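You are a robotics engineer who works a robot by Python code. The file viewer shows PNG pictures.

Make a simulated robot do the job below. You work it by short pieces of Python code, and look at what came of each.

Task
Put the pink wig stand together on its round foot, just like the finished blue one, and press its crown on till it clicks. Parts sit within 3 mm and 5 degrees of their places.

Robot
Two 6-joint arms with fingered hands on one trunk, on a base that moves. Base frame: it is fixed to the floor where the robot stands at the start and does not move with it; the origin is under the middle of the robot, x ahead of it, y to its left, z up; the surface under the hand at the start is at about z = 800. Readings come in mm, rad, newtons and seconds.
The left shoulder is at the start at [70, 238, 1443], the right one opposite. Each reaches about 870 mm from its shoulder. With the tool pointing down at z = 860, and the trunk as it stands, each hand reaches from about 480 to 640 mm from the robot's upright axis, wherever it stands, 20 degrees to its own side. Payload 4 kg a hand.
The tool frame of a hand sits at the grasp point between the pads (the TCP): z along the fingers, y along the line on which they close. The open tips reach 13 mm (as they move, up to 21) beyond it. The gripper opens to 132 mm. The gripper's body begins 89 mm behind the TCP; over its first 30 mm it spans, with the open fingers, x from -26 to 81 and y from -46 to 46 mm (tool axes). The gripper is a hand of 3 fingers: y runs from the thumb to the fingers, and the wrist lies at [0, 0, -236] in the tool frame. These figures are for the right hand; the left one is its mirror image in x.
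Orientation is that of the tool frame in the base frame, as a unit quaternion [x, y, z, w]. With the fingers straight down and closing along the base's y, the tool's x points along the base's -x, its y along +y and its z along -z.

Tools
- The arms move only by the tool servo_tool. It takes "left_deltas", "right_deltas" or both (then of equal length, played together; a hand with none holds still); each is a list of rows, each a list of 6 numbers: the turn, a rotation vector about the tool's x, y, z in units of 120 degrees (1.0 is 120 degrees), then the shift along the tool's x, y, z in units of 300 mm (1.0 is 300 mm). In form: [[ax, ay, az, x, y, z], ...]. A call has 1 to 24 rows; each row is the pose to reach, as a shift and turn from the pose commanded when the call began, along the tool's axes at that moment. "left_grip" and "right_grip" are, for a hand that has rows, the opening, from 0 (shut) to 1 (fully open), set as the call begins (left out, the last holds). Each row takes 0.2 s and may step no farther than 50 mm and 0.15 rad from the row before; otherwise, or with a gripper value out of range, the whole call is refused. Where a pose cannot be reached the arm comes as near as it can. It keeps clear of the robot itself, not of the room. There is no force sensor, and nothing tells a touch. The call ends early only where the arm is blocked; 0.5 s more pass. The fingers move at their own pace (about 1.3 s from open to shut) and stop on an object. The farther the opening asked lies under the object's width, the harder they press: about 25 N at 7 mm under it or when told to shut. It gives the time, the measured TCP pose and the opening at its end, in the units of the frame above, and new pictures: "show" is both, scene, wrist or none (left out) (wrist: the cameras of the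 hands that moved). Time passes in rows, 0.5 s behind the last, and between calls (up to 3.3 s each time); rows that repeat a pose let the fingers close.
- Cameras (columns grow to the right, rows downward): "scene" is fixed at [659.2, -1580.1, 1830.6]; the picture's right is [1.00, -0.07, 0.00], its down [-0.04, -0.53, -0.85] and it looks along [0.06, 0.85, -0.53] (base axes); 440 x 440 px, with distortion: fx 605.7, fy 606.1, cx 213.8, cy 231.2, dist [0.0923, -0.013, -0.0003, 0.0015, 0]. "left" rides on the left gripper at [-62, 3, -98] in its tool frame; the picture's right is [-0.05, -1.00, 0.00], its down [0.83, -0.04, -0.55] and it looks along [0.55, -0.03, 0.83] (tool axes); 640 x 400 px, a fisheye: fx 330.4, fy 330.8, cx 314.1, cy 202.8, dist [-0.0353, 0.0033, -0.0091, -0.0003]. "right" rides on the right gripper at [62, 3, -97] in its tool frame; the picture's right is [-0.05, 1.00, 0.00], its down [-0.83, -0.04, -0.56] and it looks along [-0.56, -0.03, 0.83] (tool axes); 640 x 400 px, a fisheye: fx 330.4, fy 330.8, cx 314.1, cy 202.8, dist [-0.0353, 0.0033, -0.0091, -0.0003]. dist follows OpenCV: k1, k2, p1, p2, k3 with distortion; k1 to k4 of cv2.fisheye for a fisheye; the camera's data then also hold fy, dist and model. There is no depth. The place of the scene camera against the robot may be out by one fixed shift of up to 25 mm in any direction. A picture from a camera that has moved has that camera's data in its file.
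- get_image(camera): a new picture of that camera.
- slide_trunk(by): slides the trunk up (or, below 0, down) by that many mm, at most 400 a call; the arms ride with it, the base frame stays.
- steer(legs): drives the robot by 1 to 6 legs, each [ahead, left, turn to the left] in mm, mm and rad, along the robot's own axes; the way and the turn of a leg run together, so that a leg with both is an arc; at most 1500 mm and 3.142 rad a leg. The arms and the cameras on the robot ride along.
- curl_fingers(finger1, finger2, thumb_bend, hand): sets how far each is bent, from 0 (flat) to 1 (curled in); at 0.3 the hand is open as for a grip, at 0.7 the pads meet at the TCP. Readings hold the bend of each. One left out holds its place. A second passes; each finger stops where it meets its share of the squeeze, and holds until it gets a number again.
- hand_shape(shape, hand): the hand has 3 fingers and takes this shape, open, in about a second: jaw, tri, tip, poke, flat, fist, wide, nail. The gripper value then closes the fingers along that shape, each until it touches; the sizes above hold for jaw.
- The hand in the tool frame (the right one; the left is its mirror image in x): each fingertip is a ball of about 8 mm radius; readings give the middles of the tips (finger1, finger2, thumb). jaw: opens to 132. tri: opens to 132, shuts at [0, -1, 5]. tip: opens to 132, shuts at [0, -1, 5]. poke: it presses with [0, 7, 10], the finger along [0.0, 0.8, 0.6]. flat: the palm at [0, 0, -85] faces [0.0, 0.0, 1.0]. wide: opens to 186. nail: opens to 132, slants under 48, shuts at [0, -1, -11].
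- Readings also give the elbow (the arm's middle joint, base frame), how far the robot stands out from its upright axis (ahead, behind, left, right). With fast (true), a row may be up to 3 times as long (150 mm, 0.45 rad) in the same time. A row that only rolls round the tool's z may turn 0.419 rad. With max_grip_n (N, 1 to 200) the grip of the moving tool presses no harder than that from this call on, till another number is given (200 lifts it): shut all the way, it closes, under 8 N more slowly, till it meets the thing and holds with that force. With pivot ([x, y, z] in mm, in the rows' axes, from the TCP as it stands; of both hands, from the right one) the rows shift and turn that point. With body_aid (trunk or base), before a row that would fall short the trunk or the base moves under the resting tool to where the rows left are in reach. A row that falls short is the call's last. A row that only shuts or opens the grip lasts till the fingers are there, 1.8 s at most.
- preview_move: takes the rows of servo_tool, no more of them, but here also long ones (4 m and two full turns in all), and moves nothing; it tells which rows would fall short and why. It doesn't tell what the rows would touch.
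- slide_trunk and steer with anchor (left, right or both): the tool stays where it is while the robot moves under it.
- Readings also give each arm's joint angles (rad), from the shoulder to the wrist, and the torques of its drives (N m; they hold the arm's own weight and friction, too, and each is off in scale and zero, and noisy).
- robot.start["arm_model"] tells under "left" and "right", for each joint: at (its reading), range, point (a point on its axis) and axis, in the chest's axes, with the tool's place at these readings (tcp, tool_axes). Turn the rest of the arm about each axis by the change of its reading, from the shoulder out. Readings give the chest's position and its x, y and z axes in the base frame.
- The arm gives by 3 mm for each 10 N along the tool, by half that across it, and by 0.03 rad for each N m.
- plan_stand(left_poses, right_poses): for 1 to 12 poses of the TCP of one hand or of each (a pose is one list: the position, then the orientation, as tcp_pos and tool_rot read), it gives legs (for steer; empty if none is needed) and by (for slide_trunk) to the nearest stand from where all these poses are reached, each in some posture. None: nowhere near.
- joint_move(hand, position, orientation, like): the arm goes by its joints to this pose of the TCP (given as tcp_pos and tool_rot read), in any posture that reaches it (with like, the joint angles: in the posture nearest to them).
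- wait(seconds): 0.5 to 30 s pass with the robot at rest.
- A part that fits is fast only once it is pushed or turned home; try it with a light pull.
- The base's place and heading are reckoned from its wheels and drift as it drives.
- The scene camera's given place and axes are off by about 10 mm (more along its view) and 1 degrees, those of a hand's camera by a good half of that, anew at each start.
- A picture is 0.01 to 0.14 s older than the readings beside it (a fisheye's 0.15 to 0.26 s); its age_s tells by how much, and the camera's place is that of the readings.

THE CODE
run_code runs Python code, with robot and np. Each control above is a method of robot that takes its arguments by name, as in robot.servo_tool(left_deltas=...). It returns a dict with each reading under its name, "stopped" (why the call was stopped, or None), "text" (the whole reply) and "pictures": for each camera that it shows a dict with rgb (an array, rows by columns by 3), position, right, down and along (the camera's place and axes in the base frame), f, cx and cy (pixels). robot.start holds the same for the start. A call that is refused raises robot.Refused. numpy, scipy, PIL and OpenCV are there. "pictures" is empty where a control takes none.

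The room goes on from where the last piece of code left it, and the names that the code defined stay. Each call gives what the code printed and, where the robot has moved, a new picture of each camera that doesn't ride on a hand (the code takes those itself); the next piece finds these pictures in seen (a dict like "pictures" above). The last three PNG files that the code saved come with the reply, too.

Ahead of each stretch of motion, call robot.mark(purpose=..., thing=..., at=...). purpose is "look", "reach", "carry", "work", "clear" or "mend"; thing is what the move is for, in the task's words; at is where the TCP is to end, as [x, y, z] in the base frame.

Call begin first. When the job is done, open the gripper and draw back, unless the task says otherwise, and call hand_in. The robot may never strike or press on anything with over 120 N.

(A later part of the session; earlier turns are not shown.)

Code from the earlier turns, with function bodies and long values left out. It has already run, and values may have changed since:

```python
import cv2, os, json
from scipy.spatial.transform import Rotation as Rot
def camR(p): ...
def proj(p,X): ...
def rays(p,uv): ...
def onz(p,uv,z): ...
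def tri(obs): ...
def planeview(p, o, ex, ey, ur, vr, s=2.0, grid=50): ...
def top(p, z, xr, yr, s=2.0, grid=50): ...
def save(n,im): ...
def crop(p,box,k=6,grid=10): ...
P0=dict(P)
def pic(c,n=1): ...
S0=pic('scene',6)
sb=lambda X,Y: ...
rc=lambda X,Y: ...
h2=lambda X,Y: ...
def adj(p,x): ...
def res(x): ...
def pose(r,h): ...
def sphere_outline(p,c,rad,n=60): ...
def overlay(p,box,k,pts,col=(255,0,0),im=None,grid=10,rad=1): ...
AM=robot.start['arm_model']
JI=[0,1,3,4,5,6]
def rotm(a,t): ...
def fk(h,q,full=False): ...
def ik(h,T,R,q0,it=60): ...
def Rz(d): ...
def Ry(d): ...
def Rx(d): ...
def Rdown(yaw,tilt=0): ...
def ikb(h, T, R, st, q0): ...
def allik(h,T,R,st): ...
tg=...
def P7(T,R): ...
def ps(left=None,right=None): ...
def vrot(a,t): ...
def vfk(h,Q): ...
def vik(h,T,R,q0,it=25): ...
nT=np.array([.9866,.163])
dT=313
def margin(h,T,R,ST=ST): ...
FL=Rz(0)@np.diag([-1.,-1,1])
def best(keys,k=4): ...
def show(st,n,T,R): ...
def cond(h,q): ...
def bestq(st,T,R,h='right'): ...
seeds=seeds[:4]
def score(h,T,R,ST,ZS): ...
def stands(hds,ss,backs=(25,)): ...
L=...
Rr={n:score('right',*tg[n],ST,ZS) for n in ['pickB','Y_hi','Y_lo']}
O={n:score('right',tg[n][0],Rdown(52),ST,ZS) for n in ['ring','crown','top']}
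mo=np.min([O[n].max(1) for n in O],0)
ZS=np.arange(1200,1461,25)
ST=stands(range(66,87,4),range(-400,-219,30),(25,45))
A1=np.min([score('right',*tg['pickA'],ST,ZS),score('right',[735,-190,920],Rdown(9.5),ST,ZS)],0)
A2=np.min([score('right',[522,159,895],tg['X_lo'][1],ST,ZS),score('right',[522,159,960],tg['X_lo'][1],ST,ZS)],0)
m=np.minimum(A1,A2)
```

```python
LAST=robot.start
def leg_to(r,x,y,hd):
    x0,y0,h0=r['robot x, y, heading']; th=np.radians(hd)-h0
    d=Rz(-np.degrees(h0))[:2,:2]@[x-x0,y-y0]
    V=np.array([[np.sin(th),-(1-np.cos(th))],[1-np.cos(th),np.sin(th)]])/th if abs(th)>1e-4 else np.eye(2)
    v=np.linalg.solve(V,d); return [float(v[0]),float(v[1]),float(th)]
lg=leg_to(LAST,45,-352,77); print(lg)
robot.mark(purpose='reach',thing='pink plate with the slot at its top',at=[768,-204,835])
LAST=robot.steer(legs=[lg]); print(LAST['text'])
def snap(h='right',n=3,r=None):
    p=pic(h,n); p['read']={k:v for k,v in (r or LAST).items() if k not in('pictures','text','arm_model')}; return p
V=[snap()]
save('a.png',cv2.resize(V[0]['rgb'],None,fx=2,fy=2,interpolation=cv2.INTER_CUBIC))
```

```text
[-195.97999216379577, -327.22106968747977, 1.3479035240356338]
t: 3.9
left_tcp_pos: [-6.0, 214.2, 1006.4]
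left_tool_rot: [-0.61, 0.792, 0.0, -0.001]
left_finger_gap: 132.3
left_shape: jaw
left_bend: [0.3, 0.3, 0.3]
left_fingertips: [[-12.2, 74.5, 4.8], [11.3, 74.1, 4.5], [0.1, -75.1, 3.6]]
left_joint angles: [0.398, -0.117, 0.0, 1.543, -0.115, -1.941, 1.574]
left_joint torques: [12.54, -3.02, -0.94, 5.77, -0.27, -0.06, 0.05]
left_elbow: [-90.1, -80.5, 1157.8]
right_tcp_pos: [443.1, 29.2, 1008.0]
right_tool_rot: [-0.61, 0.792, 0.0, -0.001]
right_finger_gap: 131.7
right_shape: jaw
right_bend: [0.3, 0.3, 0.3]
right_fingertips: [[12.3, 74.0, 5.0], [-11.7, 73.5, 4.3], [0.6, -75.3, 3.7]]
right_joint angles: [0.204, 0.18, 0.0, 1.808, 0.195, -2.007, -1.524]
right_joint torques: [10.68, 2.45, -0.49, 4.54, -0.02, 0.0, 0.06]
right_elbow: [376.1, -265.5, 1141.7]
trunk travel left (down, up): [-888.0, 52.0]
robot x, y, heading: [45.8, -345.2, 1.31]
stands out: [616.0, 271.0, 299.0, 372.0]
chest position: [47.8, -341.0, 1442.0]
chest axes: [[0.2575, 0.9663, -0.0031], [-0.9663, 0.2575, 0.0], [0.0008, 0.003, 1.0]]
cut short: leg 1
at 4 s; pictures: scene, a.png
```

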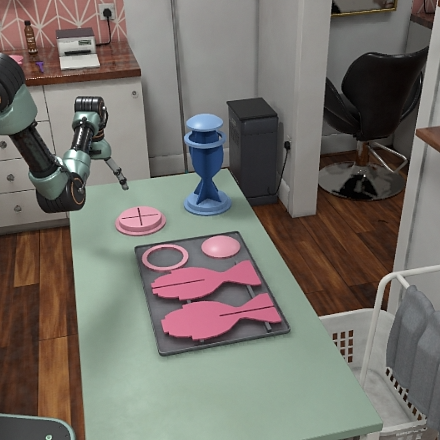

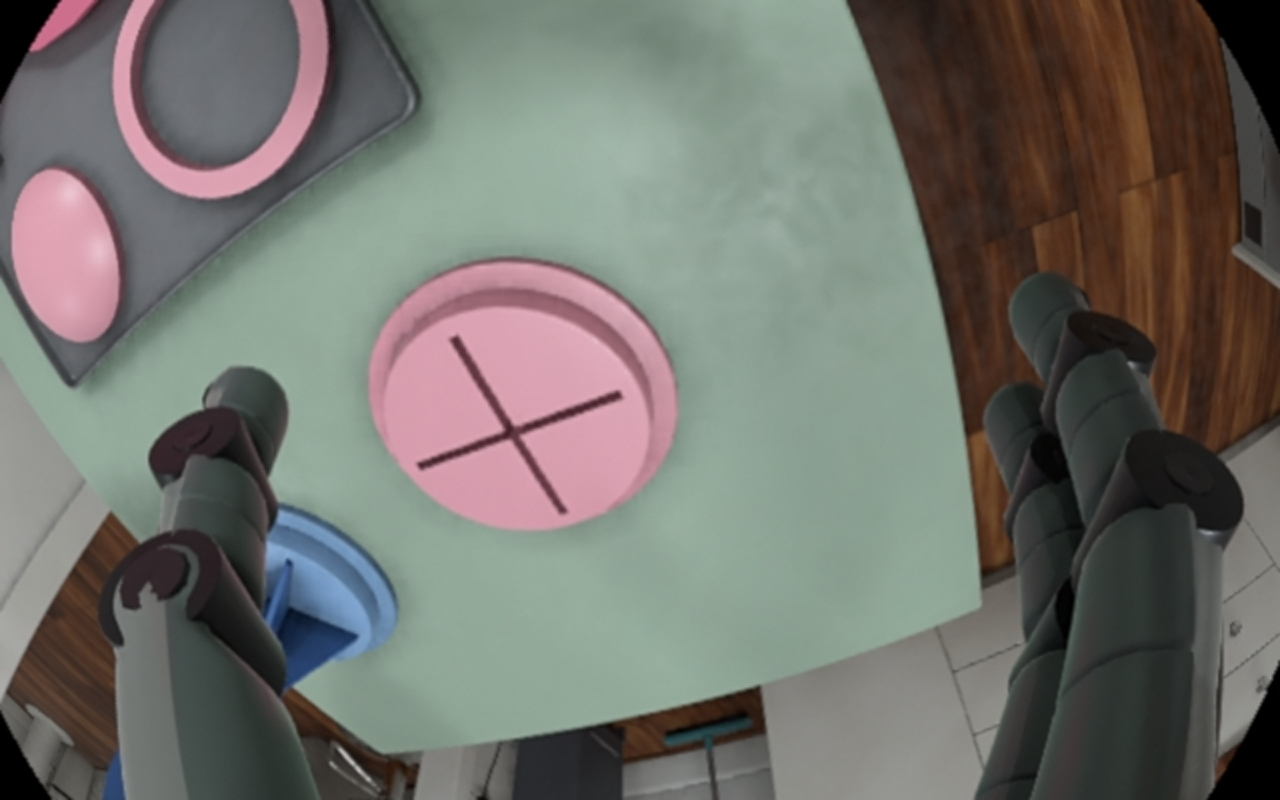

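```python
print({k:v for k,v in LAST.items() if k in('stopped','cut short')}, [k for k in LAST])
S1=pic('scene',4)
d=np.abs(S1['rgb'].astype(int)-S0['rgb']).sum(2)
save('a.png',cv2.resize(np.clip(d*4,0,255).astype(np.uint8),None,fx=2.5,fy=2.5))
save('b.png',top(V[0],836,(400,900),(-200,350),2,50))
pl=pic('left',1); save('c.png',cv2.resize(pl['rgb'],None,fx=2,fy=2,interpolation=cv2.INTER_CUBIC))
t,R=pose(LAST,'right'); print(R.T@(V[0]['position']-t))
```

```text
{'stopped': None, 'cut short': 'leg 1'} ['stopped', 'text', 't', 'left_tcp_pos', 'left_tool_rot', 'left_finger_gap', 'left_shape', 'left_bend', 'left_fingertips', 'left_joint angles', 'left_joint torques', 'left_elbow', 'right_tcp_pos', 'right_tool_rot', 'right_finger_gap', 'right_shape', 'right_bend', 'right_fingertips', 'right_joint angles', 'right_joint torques', 'right_elbow', 'trunk travel left (down, up)', 'robot x, y, heading', 'stands out', 'chest position', 'chest axes', 'cut short', 'pictures']
[ 63.03   2.44 -98.  ]
at 4 s; pictures: a.png, b.png, c.png
```

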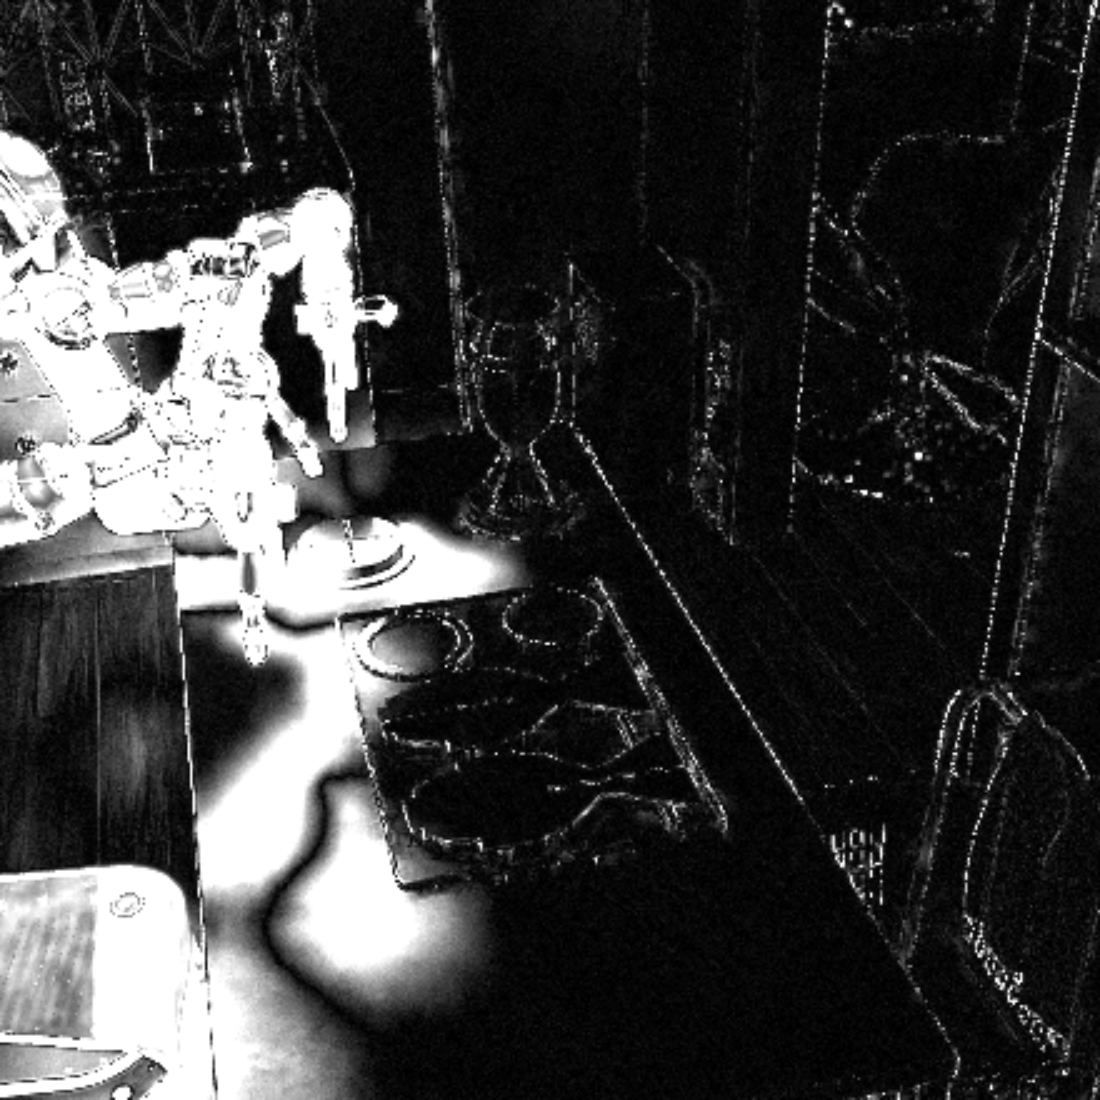

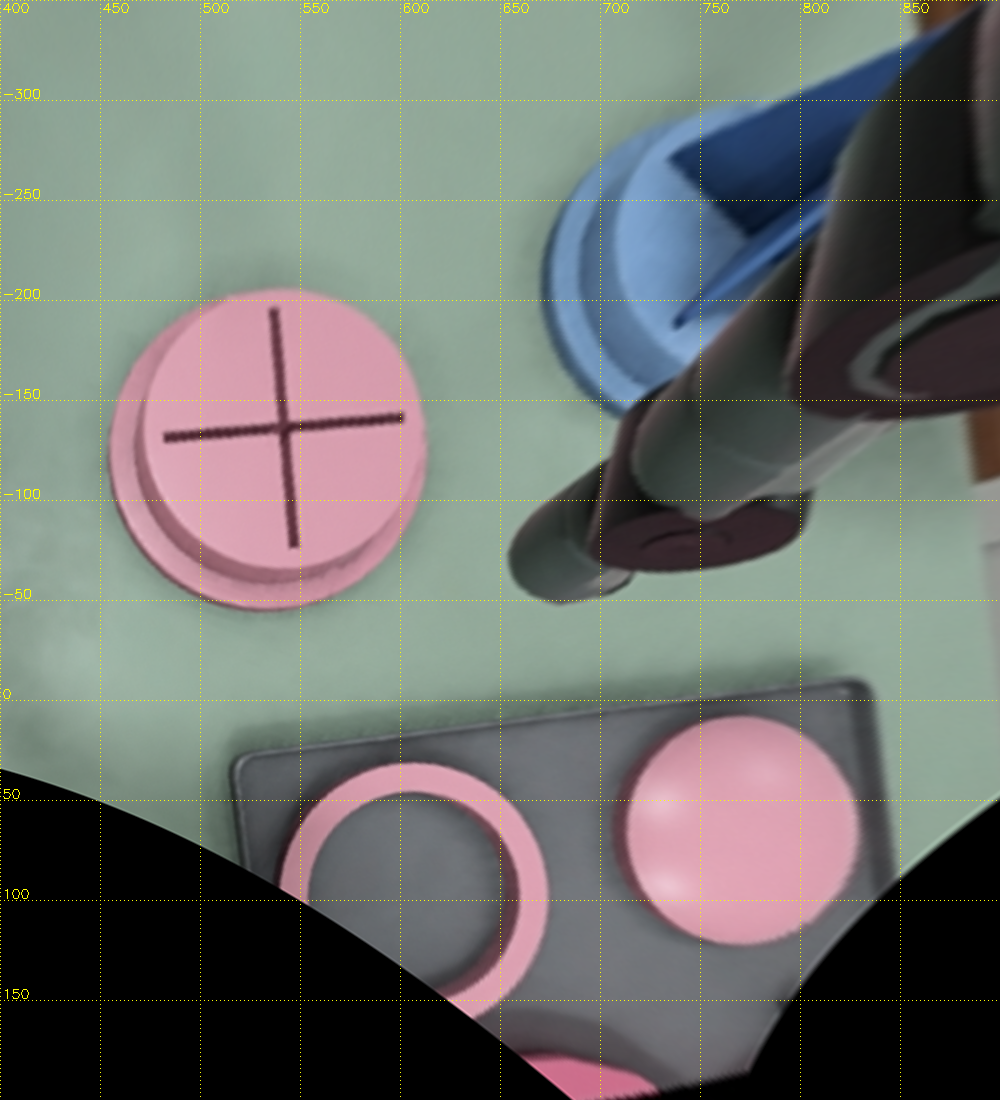

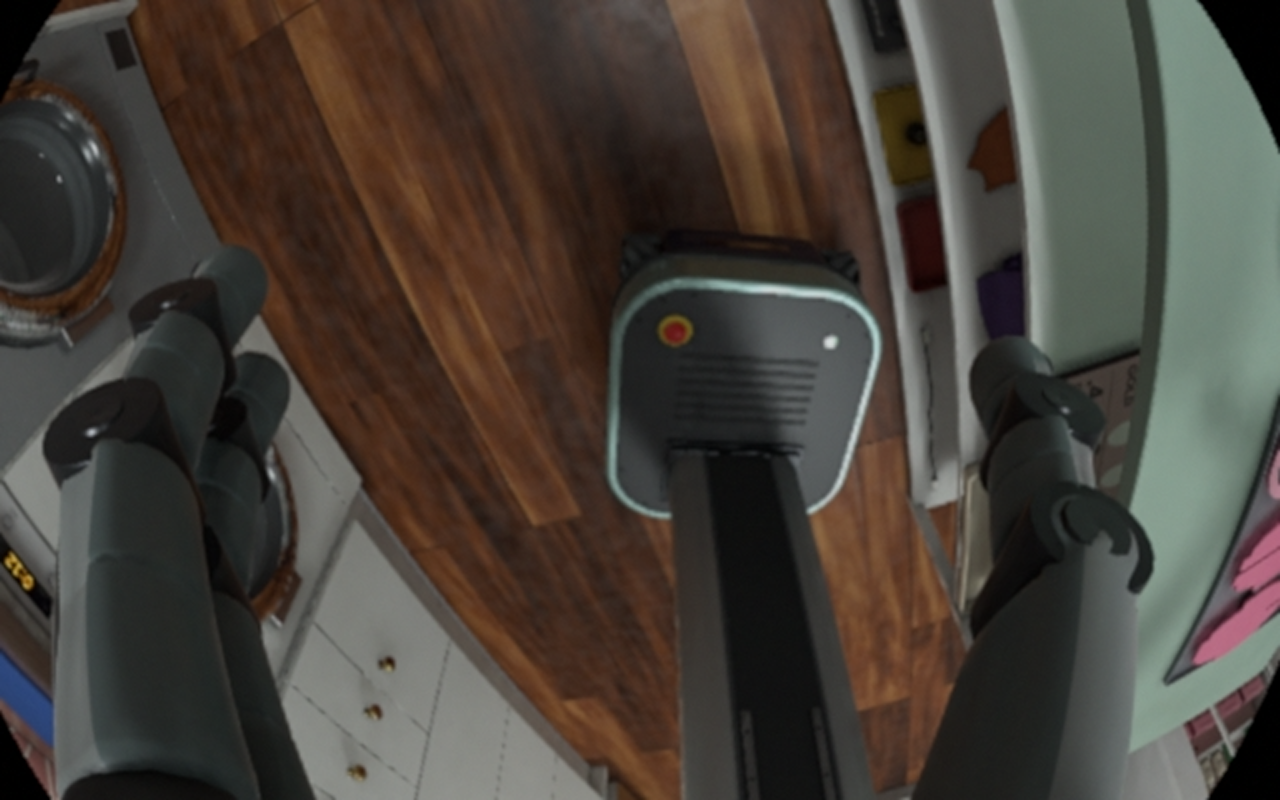

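```python
from scipy.spatial.transform import Slerp, RotationSpline
from scipy.interpolate import CubicSpline
def chest(r): return np.array(r['chest position'],float), np.array(r['chest axes'],float).T
CMD={h:pose(LAST,h) for h in('left','right')}
def ang(Ra,Rb): return np.linalg.norm(Rot.from_matrix(Ra.T@Rb).as_rotvec())
def path(wps,h='right',step=40,rstep=0.12,start=None,ease=True,nmin=1):
    W=[start or CMD[h]]+[(np.array(T,float),R) for T,R in wps]
    d=[max(np.linalg.norm(b[0]-a[0])/step,ang(a[1],b[1])/rstep,1e-3) for a,b in zip(W,W[1:])]
    s=np.r_[0,np.cumsum(d)]; ss=np.linspace(0,s[-1],600)
    if len(W)>2:
        from scipy.interpolate import PchipInterpolator
        fT=PchipInterpolator(s,[w[0] for w in W]); fR=RotationSpline(s,Rot.from_matrix([w[1] for w in W]))
    else:
        fT=lambda u:W[0][0]+np.outer(np.atleast_1d(u)/s[-1],W[1][0]-W[0][0]); fR=Slerp(s,Rot.from_matrix([w[1] for w in W]))
    T=fT(ss); R=fR(ss); dl=np.maximum(np.linalg.norm(np.diff(T,axis=0),axis=1)/step,(R[:-1].inv()*R[1:]).magnitude()/rstep)
    l=np.r_[0,np.cumsum(dl)]; L=l[-1]
    n=max(nmin,int(np.ceil(L+(1 if ease and L>1.5 else 0)-1e-6)),1); w=np.ones(n)
    if ease and n>=3: w[0]=w[-1]=.5
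    while (w/w.sum()*L).max()>1.0001: n+=1; w=np.ones(n); w[0]=w[-1]=.5 if ease else 1
    u=np.interp(np.cumsum(w)/w.sum()*L,l+np.arange(len(l))*1e-12,ss); u[-1]=s[-1]
    return list(zip(fT(u),fR(np.clip(u,0,s[-1])).as_matrix()))
def rows(ps,h='right'):
    T0,R0=CMD[h]
    return [[float(v) for v in np.r_[Rot.from_matrix(R0.T@R).as_rotvec()/np.radians(120),R0.T@(T-T0)/300]] for T,R in ps]
def sim(ps,h='right',q=None,dz=0,every=1,verbose=True):
    c,Rc_=chest(LAST); c=c+[0,0,dz]; q=np.array(LAST[h+'_joint angles']) if q is None else q
    for i,(T,R) in enumerate(ps):
        qp=q; q,e=ik(h,Rc_.T@(T-c),Rc_.T@R,q)
        if verbose and (i%every==0 or i==len(ps)-1 or e>1): print(i,T.round(),q[JI],'e%.1f c%.0f dq%.2f'%(e,cond(h,q),np.abs(q-qp).max()),'elb',(Rc_@fk(h,q,True)[2][2]+c).round())
    return q
LOG=[]
def go(ps,h='right',grip=None,quiet=False,**kw):
    global LAST
    a={h+'_deltas':rows(ps,h)}
    if grip is not None: a[h+'_grip']=grip
    LAST=robot.servo_tool(**a,**kw); CMD[h]=ps[-1]; LOG.append((ps[-1],{k:v for k,v in LAST.items() if k!='pictures'}))
    T,R=pose(LAST,h)
    extra={k:v for k,v in LAST.items() if k not in robot.start and k!='pictures'}
    if not quiet: print('t',LAST['t'],'stopped',LAST['stopped'],extra,'tcp',T,'err',T-CMD[h][0],'rot',np.degrees(Rot.from_matrix(R@CMD[h][1].T).as_rotvec()),'gap',LAST[h+'_finger_gap'],'chestz',LAST['chest position'][2])
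    return LAST
def camat(T,R,h='right'):
    p=dict(P0[h]); t0,R0=pose(robot.start,h); M=R@R0.T; p['position']=T+M@(p['position']-t0)
    for k in('right','down','along'): p[k]=M@p[k]
    return p
W1=([570,-70,990],Rdown(58,12)); W2=([690,-205,950],Rdown(22,18)); W3=([768,-237,885],Rdown(7.3))
pts={'foot':[542,136,836],'ring':[606,-98,826],'crown':[770,-65,826],'Atop':[566,-264,833],'Aneck':[768,-237,833],'Abot':[862,-226,833],'Btop':[590,-426,833]}
for w in(W1,W2,W3):
    print({k:proj(camat(np.array(w[0],float),w[1]),v)[0].round() for k,v in pts.items()})
q=sim(path([W1,W2,W3,([768,-237,838],Rdown(7.3))]))
```

```text
{'foot': array([444., 196.]), 'ring': array([252.,  45.]), 'crown': array([157., 168.]), 'Atop': array([ 157., -121.]), 'Aneck': array([42., 67.]), 'Abot': array([ 24., 128.]), 'Btop': array([  75., -130.])}
{'foot': array([657.,  97.]), 'ring': array([506.,   8.]), 'crown': array([427., 175.]), 'Atop': array([ 280., -152.]), 'Aneck': array([236., 130.]), 'Abot': array([232., 206.]), 'Btop': array([ 45., -92.])}
{'foot': array([680.,  21.]), 'ring': array([569., -69.]), 'crown': array([565., 170.]), 'Atop': array([ 291., -193.]), 'Aneck': array([314., 139.]), 'Abot': array([320., 276.]), 'Btop': array([ 44., -91.])}
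0 [ 459.   18. 1007.] [ 0.17  0.25  1.83  0.27 -1.97 -1.47] e0.0 c196 dq0.07 elb [ 392. -280. 1141.]
1 [ 490.   -4. 1003.] [ 0.08  0.41  1.88  0.42 -1.87 -1.35] e0.0 c183 dq0.16 elb [ 432. -319. 1152.]
2 [520. -27. 999.] [-0.03  0.59  1.92  0.57 -1.72 -1.22] e0.0 c160 dq0.18 elb [ 473. -362. 1176.]
3 [549. -51. 994.] [-0.16  0.78  1.95  0.7  -1.53 -1.08] e0.0 c131 dq0.19 elb [ 511. -402. 1214.]
4 [577. -77. 988.] [-0.33  0.99  1.97  0.78 -1.3  -0.89] e0.0 c98 dq0.23 elb [ 546. -434. 1267.]
5 [ 600. -103.  983.] [-0.53  1.22  1.99  0.79 -1.06 -0.63] e0.0 c61 dq0.26 elb [ 577. -445. 1331.]
6 [ 620. -129.  978.] [-0.87  1.64  2.    0.7  -0.71 -0.08] e4.9 c11 dq0.55 elb [ 612. -386. 1433.]
7 [ 640. -155.  971.] [-0.93  1.64  2.    0.69 -0.65  0.02] e62.7 c13 dq0.09 elb [ 612. -385. 1433.]
8 [ 659. -178.  964.] [-0.92  1.59  1.97  0.72 -0.67  0.03] e74.3 c3 dq0.06 elb [ 610. -399. 1422.]
9 [ 679. -197.  955.] [-0.94  1.59  1.9   0.81 -0.63  0.04] e87.1 c3 dq0.09 elb [ 609. -399. 1421.]
10 [ 698. -209.  946.] [-0.96  1.62  1.8   0.98 -0.55 -0.02] e93.8 c9 dq0.17 elb [ 611. -392. 1427.]
11 [ 721. -220.  935.] [-1.15  1.81  1.61  1.29 -0.33 -0.03] e15.9 c53 dq0.30 elb [ 616. -338. 1447.]
12 [ 745. -229.  920.] [-1.15  1.84  1.42  1.98 -0.31 -0.64] e53.6 c59 dq0.69 elb [ 616. -332. 1449.]
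13 [ 766. -236.  895.] [-1.15  2.    1.19  2.86 -0.37 -1.44] e135.0 c84 dq0.88 elb [ 610. -282. 1470.]
14 [ 768. -237.  857.] [-1.15  1.97  1.24  2.84 -0.31 -1.26] e265.2 c81 dq0.18 elb [ 612. -292. 1466.]
15 [ 768. -237.  838.] [-1.15  2.01  1.22  2.86 -0.28 -1.37] e290.1 c86 dq0.11 elb [ 610. -280. 1471.]
at 4 s; pictures: none, as the robot has not moved
```

```python
W1=([600,-45,965],Rdown(55,0)); W2=([715,-200,925],Rx(-16)@Rdown(18,0)); W3=([768,-237,875],Rdown(7.3))
for w in(W1,W2,W3):
    print({k:proj(camat(np.array(w[0],float),w[1]),v)[0].round() for k,v in pts.items()})
q=sim(path([W1,W2,W3,([768,-237,838],Rdown(7.3))]))
r=robot.preview_move(right_deltas=rows(path([W1,W2,W3,([768,-237,838],Rdown(7.3))]))); print(r['text'])
```

```text
{'foot': array([480., 219.]), 'ring': array([261.,  44.]), 'crown': array([156., 197.]), 'Atop': array([ 166., -121.]), 'Aneck': array([40., 76.]), 'Abot': array([ 19., 147.]), 'Btop': array([  84., -132.])}
{'foot': array([712., 138.]), 'ring': array([564.,  36.]), 'crown': array([497., 261.]), 'Atop': array([ 320., -117.]), 'Aneck': array([279., 178.]), 'Abot': array([269., 277.]), 'Btop': array([125., -79.])}
{'foot': array([683.,  25.]), 'ring': array([578., -68.]), 'crown': array([573., 177.]), 'Atop': array([ 290., -198.]), 'Aneck': array([314., 148.]), 'Abot': array([320., 287.]), 'Btop': array([ 37., -90.])}
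0 [ 461.   24. 1003.] [ 0.2   0.24  1.78  0.26 -1.97 -1.48] e0.0 c194 dq0.07 elb [ 392. -270. 1143.]
1 [497.  11. 994.] [ 0.17  0.38  1.75  0.4  -1.89 -1.4 ] e0.0 c184 dq0.14 elb [ 428. -291. 1154.]
2 [531.  -4. 985.] [ 0.13  0.5   1.71  0.53 -1.8  -1.33] e0.0 c173 dq0.13 elb [ 460. -313. 1168.]
3 [565. -21. 976.] [ 0.09  0.61  1.66  0.63 -1.71 -1.27] e0.0 c163 dq0.11 elb [ 485. -333. 1184.]
4 [596. -42. 966.] [ 0.06  0.69  1.6   0.69 -1.65 -1.21] e0.0 c153 dq0.08 elb [ 503. -346. 1198.]
5 [621. -65. 959.] [ 0.06  0.73  1.55  0.7  -1.66 -1.15] e0.0 c147 dq0.06 elb [ 511. -351. 1205.]
6 [639. -88. 954.] [ 0.05  0.75  1.5   0.68 -1.68 -1.1 ] e0.0 c143 dq0.06 elb [ 516. -353. 1210.]
7 [ 655. -113.  949.] [ 0.05  0.77  1.45  0.67 -1.7  -1.04] e0.0 c139 dq0.06 elb [ 520. -356. 1214.]
8 [ 670. -138.  944.] [ 0.04  0.79  1.4   0.66 -1.72 -0.98] e0.0 c134 dq0.06 elb [ 524. -359. 1219.]
9 [ 686. -164.  938.] [ 0.02  0.82  1.34  0.68 -1.71 -0.92] e0.0 c127 dq0.06 elb [ 530. -365. 1225.]
10 [ 705. -190.  930.] [-0.02  0.88  1.28  0.75 -1.64 -0.85] e0.0 c119 dq0.07 elb [ 539. -376. 1237.]
11 [ 723. -207.  921.] [-0.09  0.95  1.24  0.88 -1.5  -0.8 ] e0.0 c109 dq0.14 elb [ 549. -392. 1253.]
12 [ 743. -221.  909.] [-0.17  1.01  1.18  1.02 -1.34 -0.79] e0.0 c100 dq0.17 elb [ 556. -407. 1268.]
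13 [ 761. -233.  893.] [-0.22  1.03  1.09  1.14 -1.17 -0.85] e0.0 c91 dq0.16 elb [ 557. -415. 1274.]
14 [ 768. -237.  857.] [-0.13  0.94  0.92  1.12 -1.09 -0.97] e0.0 c83 dq0.17 elb [ 545. -399. 1250.]
15 [ 768. -237.  838.] [-0.05  0.88  0.81  1.06 -1.08 -1.04] e0.0 c75 dq0.11 elb [ 538. -382. 1237.]
every row is in reach
right fingertips at the last pose, as now bent (base frame): [[747.0, -168.0, 835.0], [770.0, -165.0, 835.0], [777.0, -314.0, 836.0]]
at 4 s; pictures: scene
```

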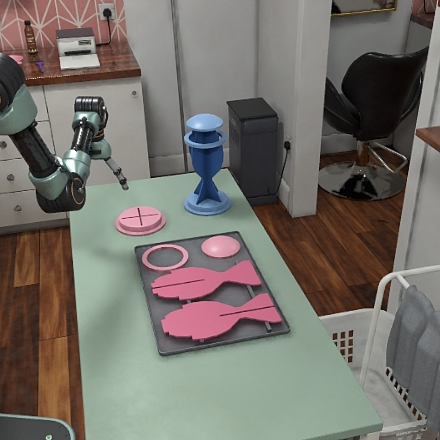

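```python
W1=([590,-40,968],Rdown(63,0))
robot.mark(purpose='reach',thing='pink plate with the slot at its top',at=[768,-237,838])
go(path([W1])); V.append(snap())
go(path([W2]),grip=0.75); V.append(snap())
print(LAST['right_fingertips'],LAST['right_bend'])
def big(p,k=2): return cv2.resize(p['rgb'],None,fx=k,fy=k,interpolation=cv2.INTER_CUBIC)
save('a.png',big(V[1])); save('b.png',big(V[2])); save('c.png',top(V[2],833,(600,900),(-400,-100),4,25))
```

```text
t 5.5 stopped None {"right joints allow a turn about the tool's z of": [4.189, -1.571]} tcp [591.1 -40.9 969. ] err [ 1.1 -0.9  1. ] rot [-0.22  0.14 -0.48] gap 131.7 chestz 1442.5
t 8.2 stopped None {"right joints allow a turn about the tool's z of": [3.665, -2.094]} tcp [ 712.5 -201.8  927.5] err [-2.5 -1.8  2.5] rot [0.05 0.04 0.01] gap 97.6 chestz 1442.5
[[12.5, 57.0, 4.7], [-11.3, 57.4, 4.7], [0.1, -59.2, 4.1]] [0.4, 0.4, 0.41]
at 8 s; pictures: scene, a.png, b.png, c.png
```

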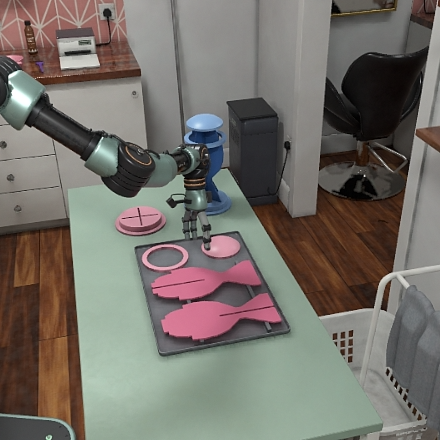

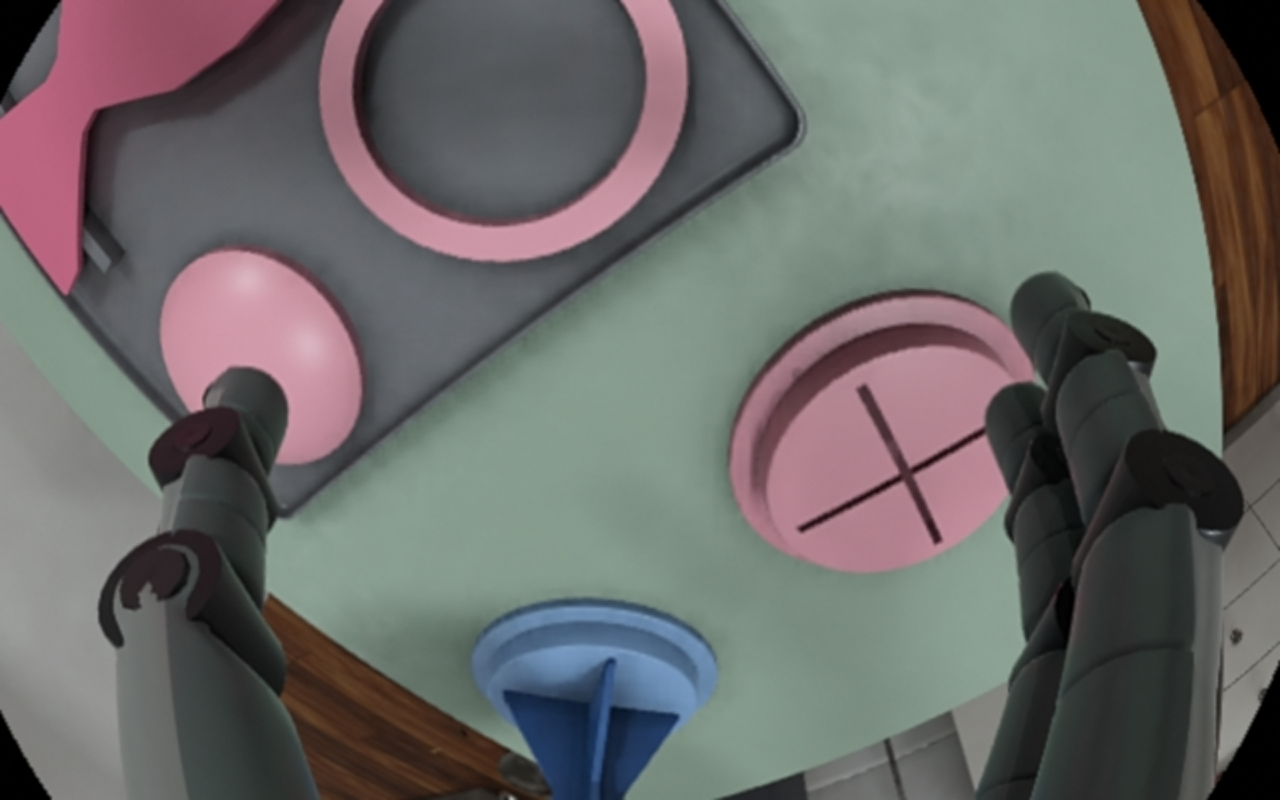

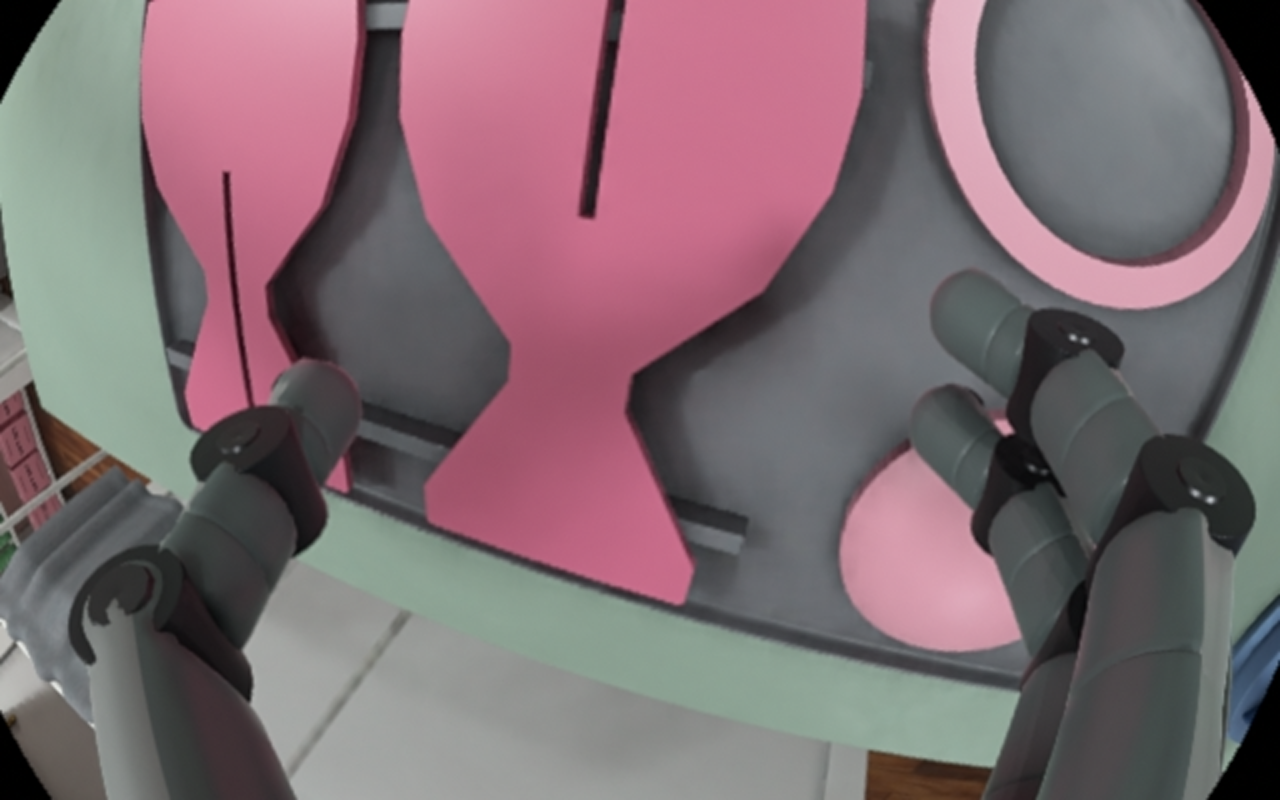

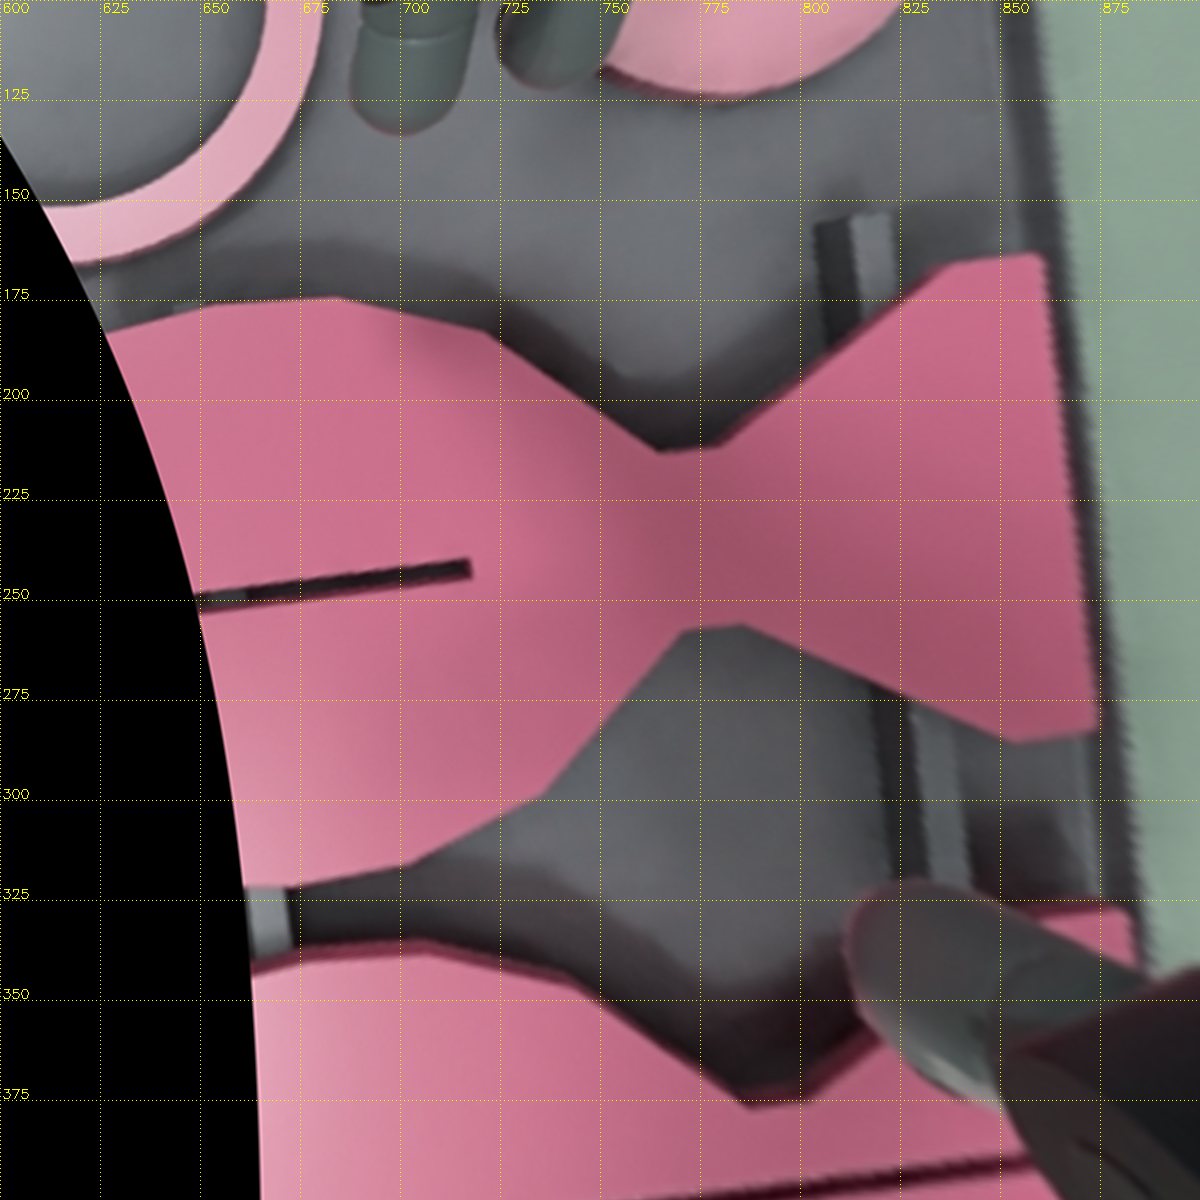

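```python
W3=([774,-234,875],Rdown(7.0))
go(path([W3]),grip=0.55); V.append(snap())
print(LAST['right_fingertips'],LAST['right_bend'])
save('a.png',big(V[3])); save('c.png',top(V[3],833,(600,900),(-400,-100),4,25))
for p in V:
    t,R=pose(p['read'],'right'); print(R.T@(p['position']-t), np.degrees(Rot.from_matrix((camR(p)@R)@(camR(P0['right'])@pose(robot.start,'right')[1]).T).as_rotvec()))
```

```text
t 9.5 stopped None {"right joints allow a turn about the tool's z of": [3.84, -2.094]} tcp [ 773.2 -235.7  878.3] err [-0.8 -1.7  3.3] rot [ 0.11  0.01 -0.23] gap 65.7 chestz 1442.8
[[12.7, 40.9, 5.0], [-11.7, 41.1, 4.7], [0.6, -42.5, 3.6]] [0.5, 0.5, 0.5]
[ 63.03   2.44 -98.  ] [-0.22  0.19 -0.13]
[ 62.97   3.24 -96.52] [0.03 0.04 0.17]
[ 60.22   2.55 -96.64] [-0.09 -0.12  0.06]
[ 62.06   3.23 -95.4 ] [-0.19 -0.1   0.  ]
at 10 s; pictures: scene, a.png, c.png
```

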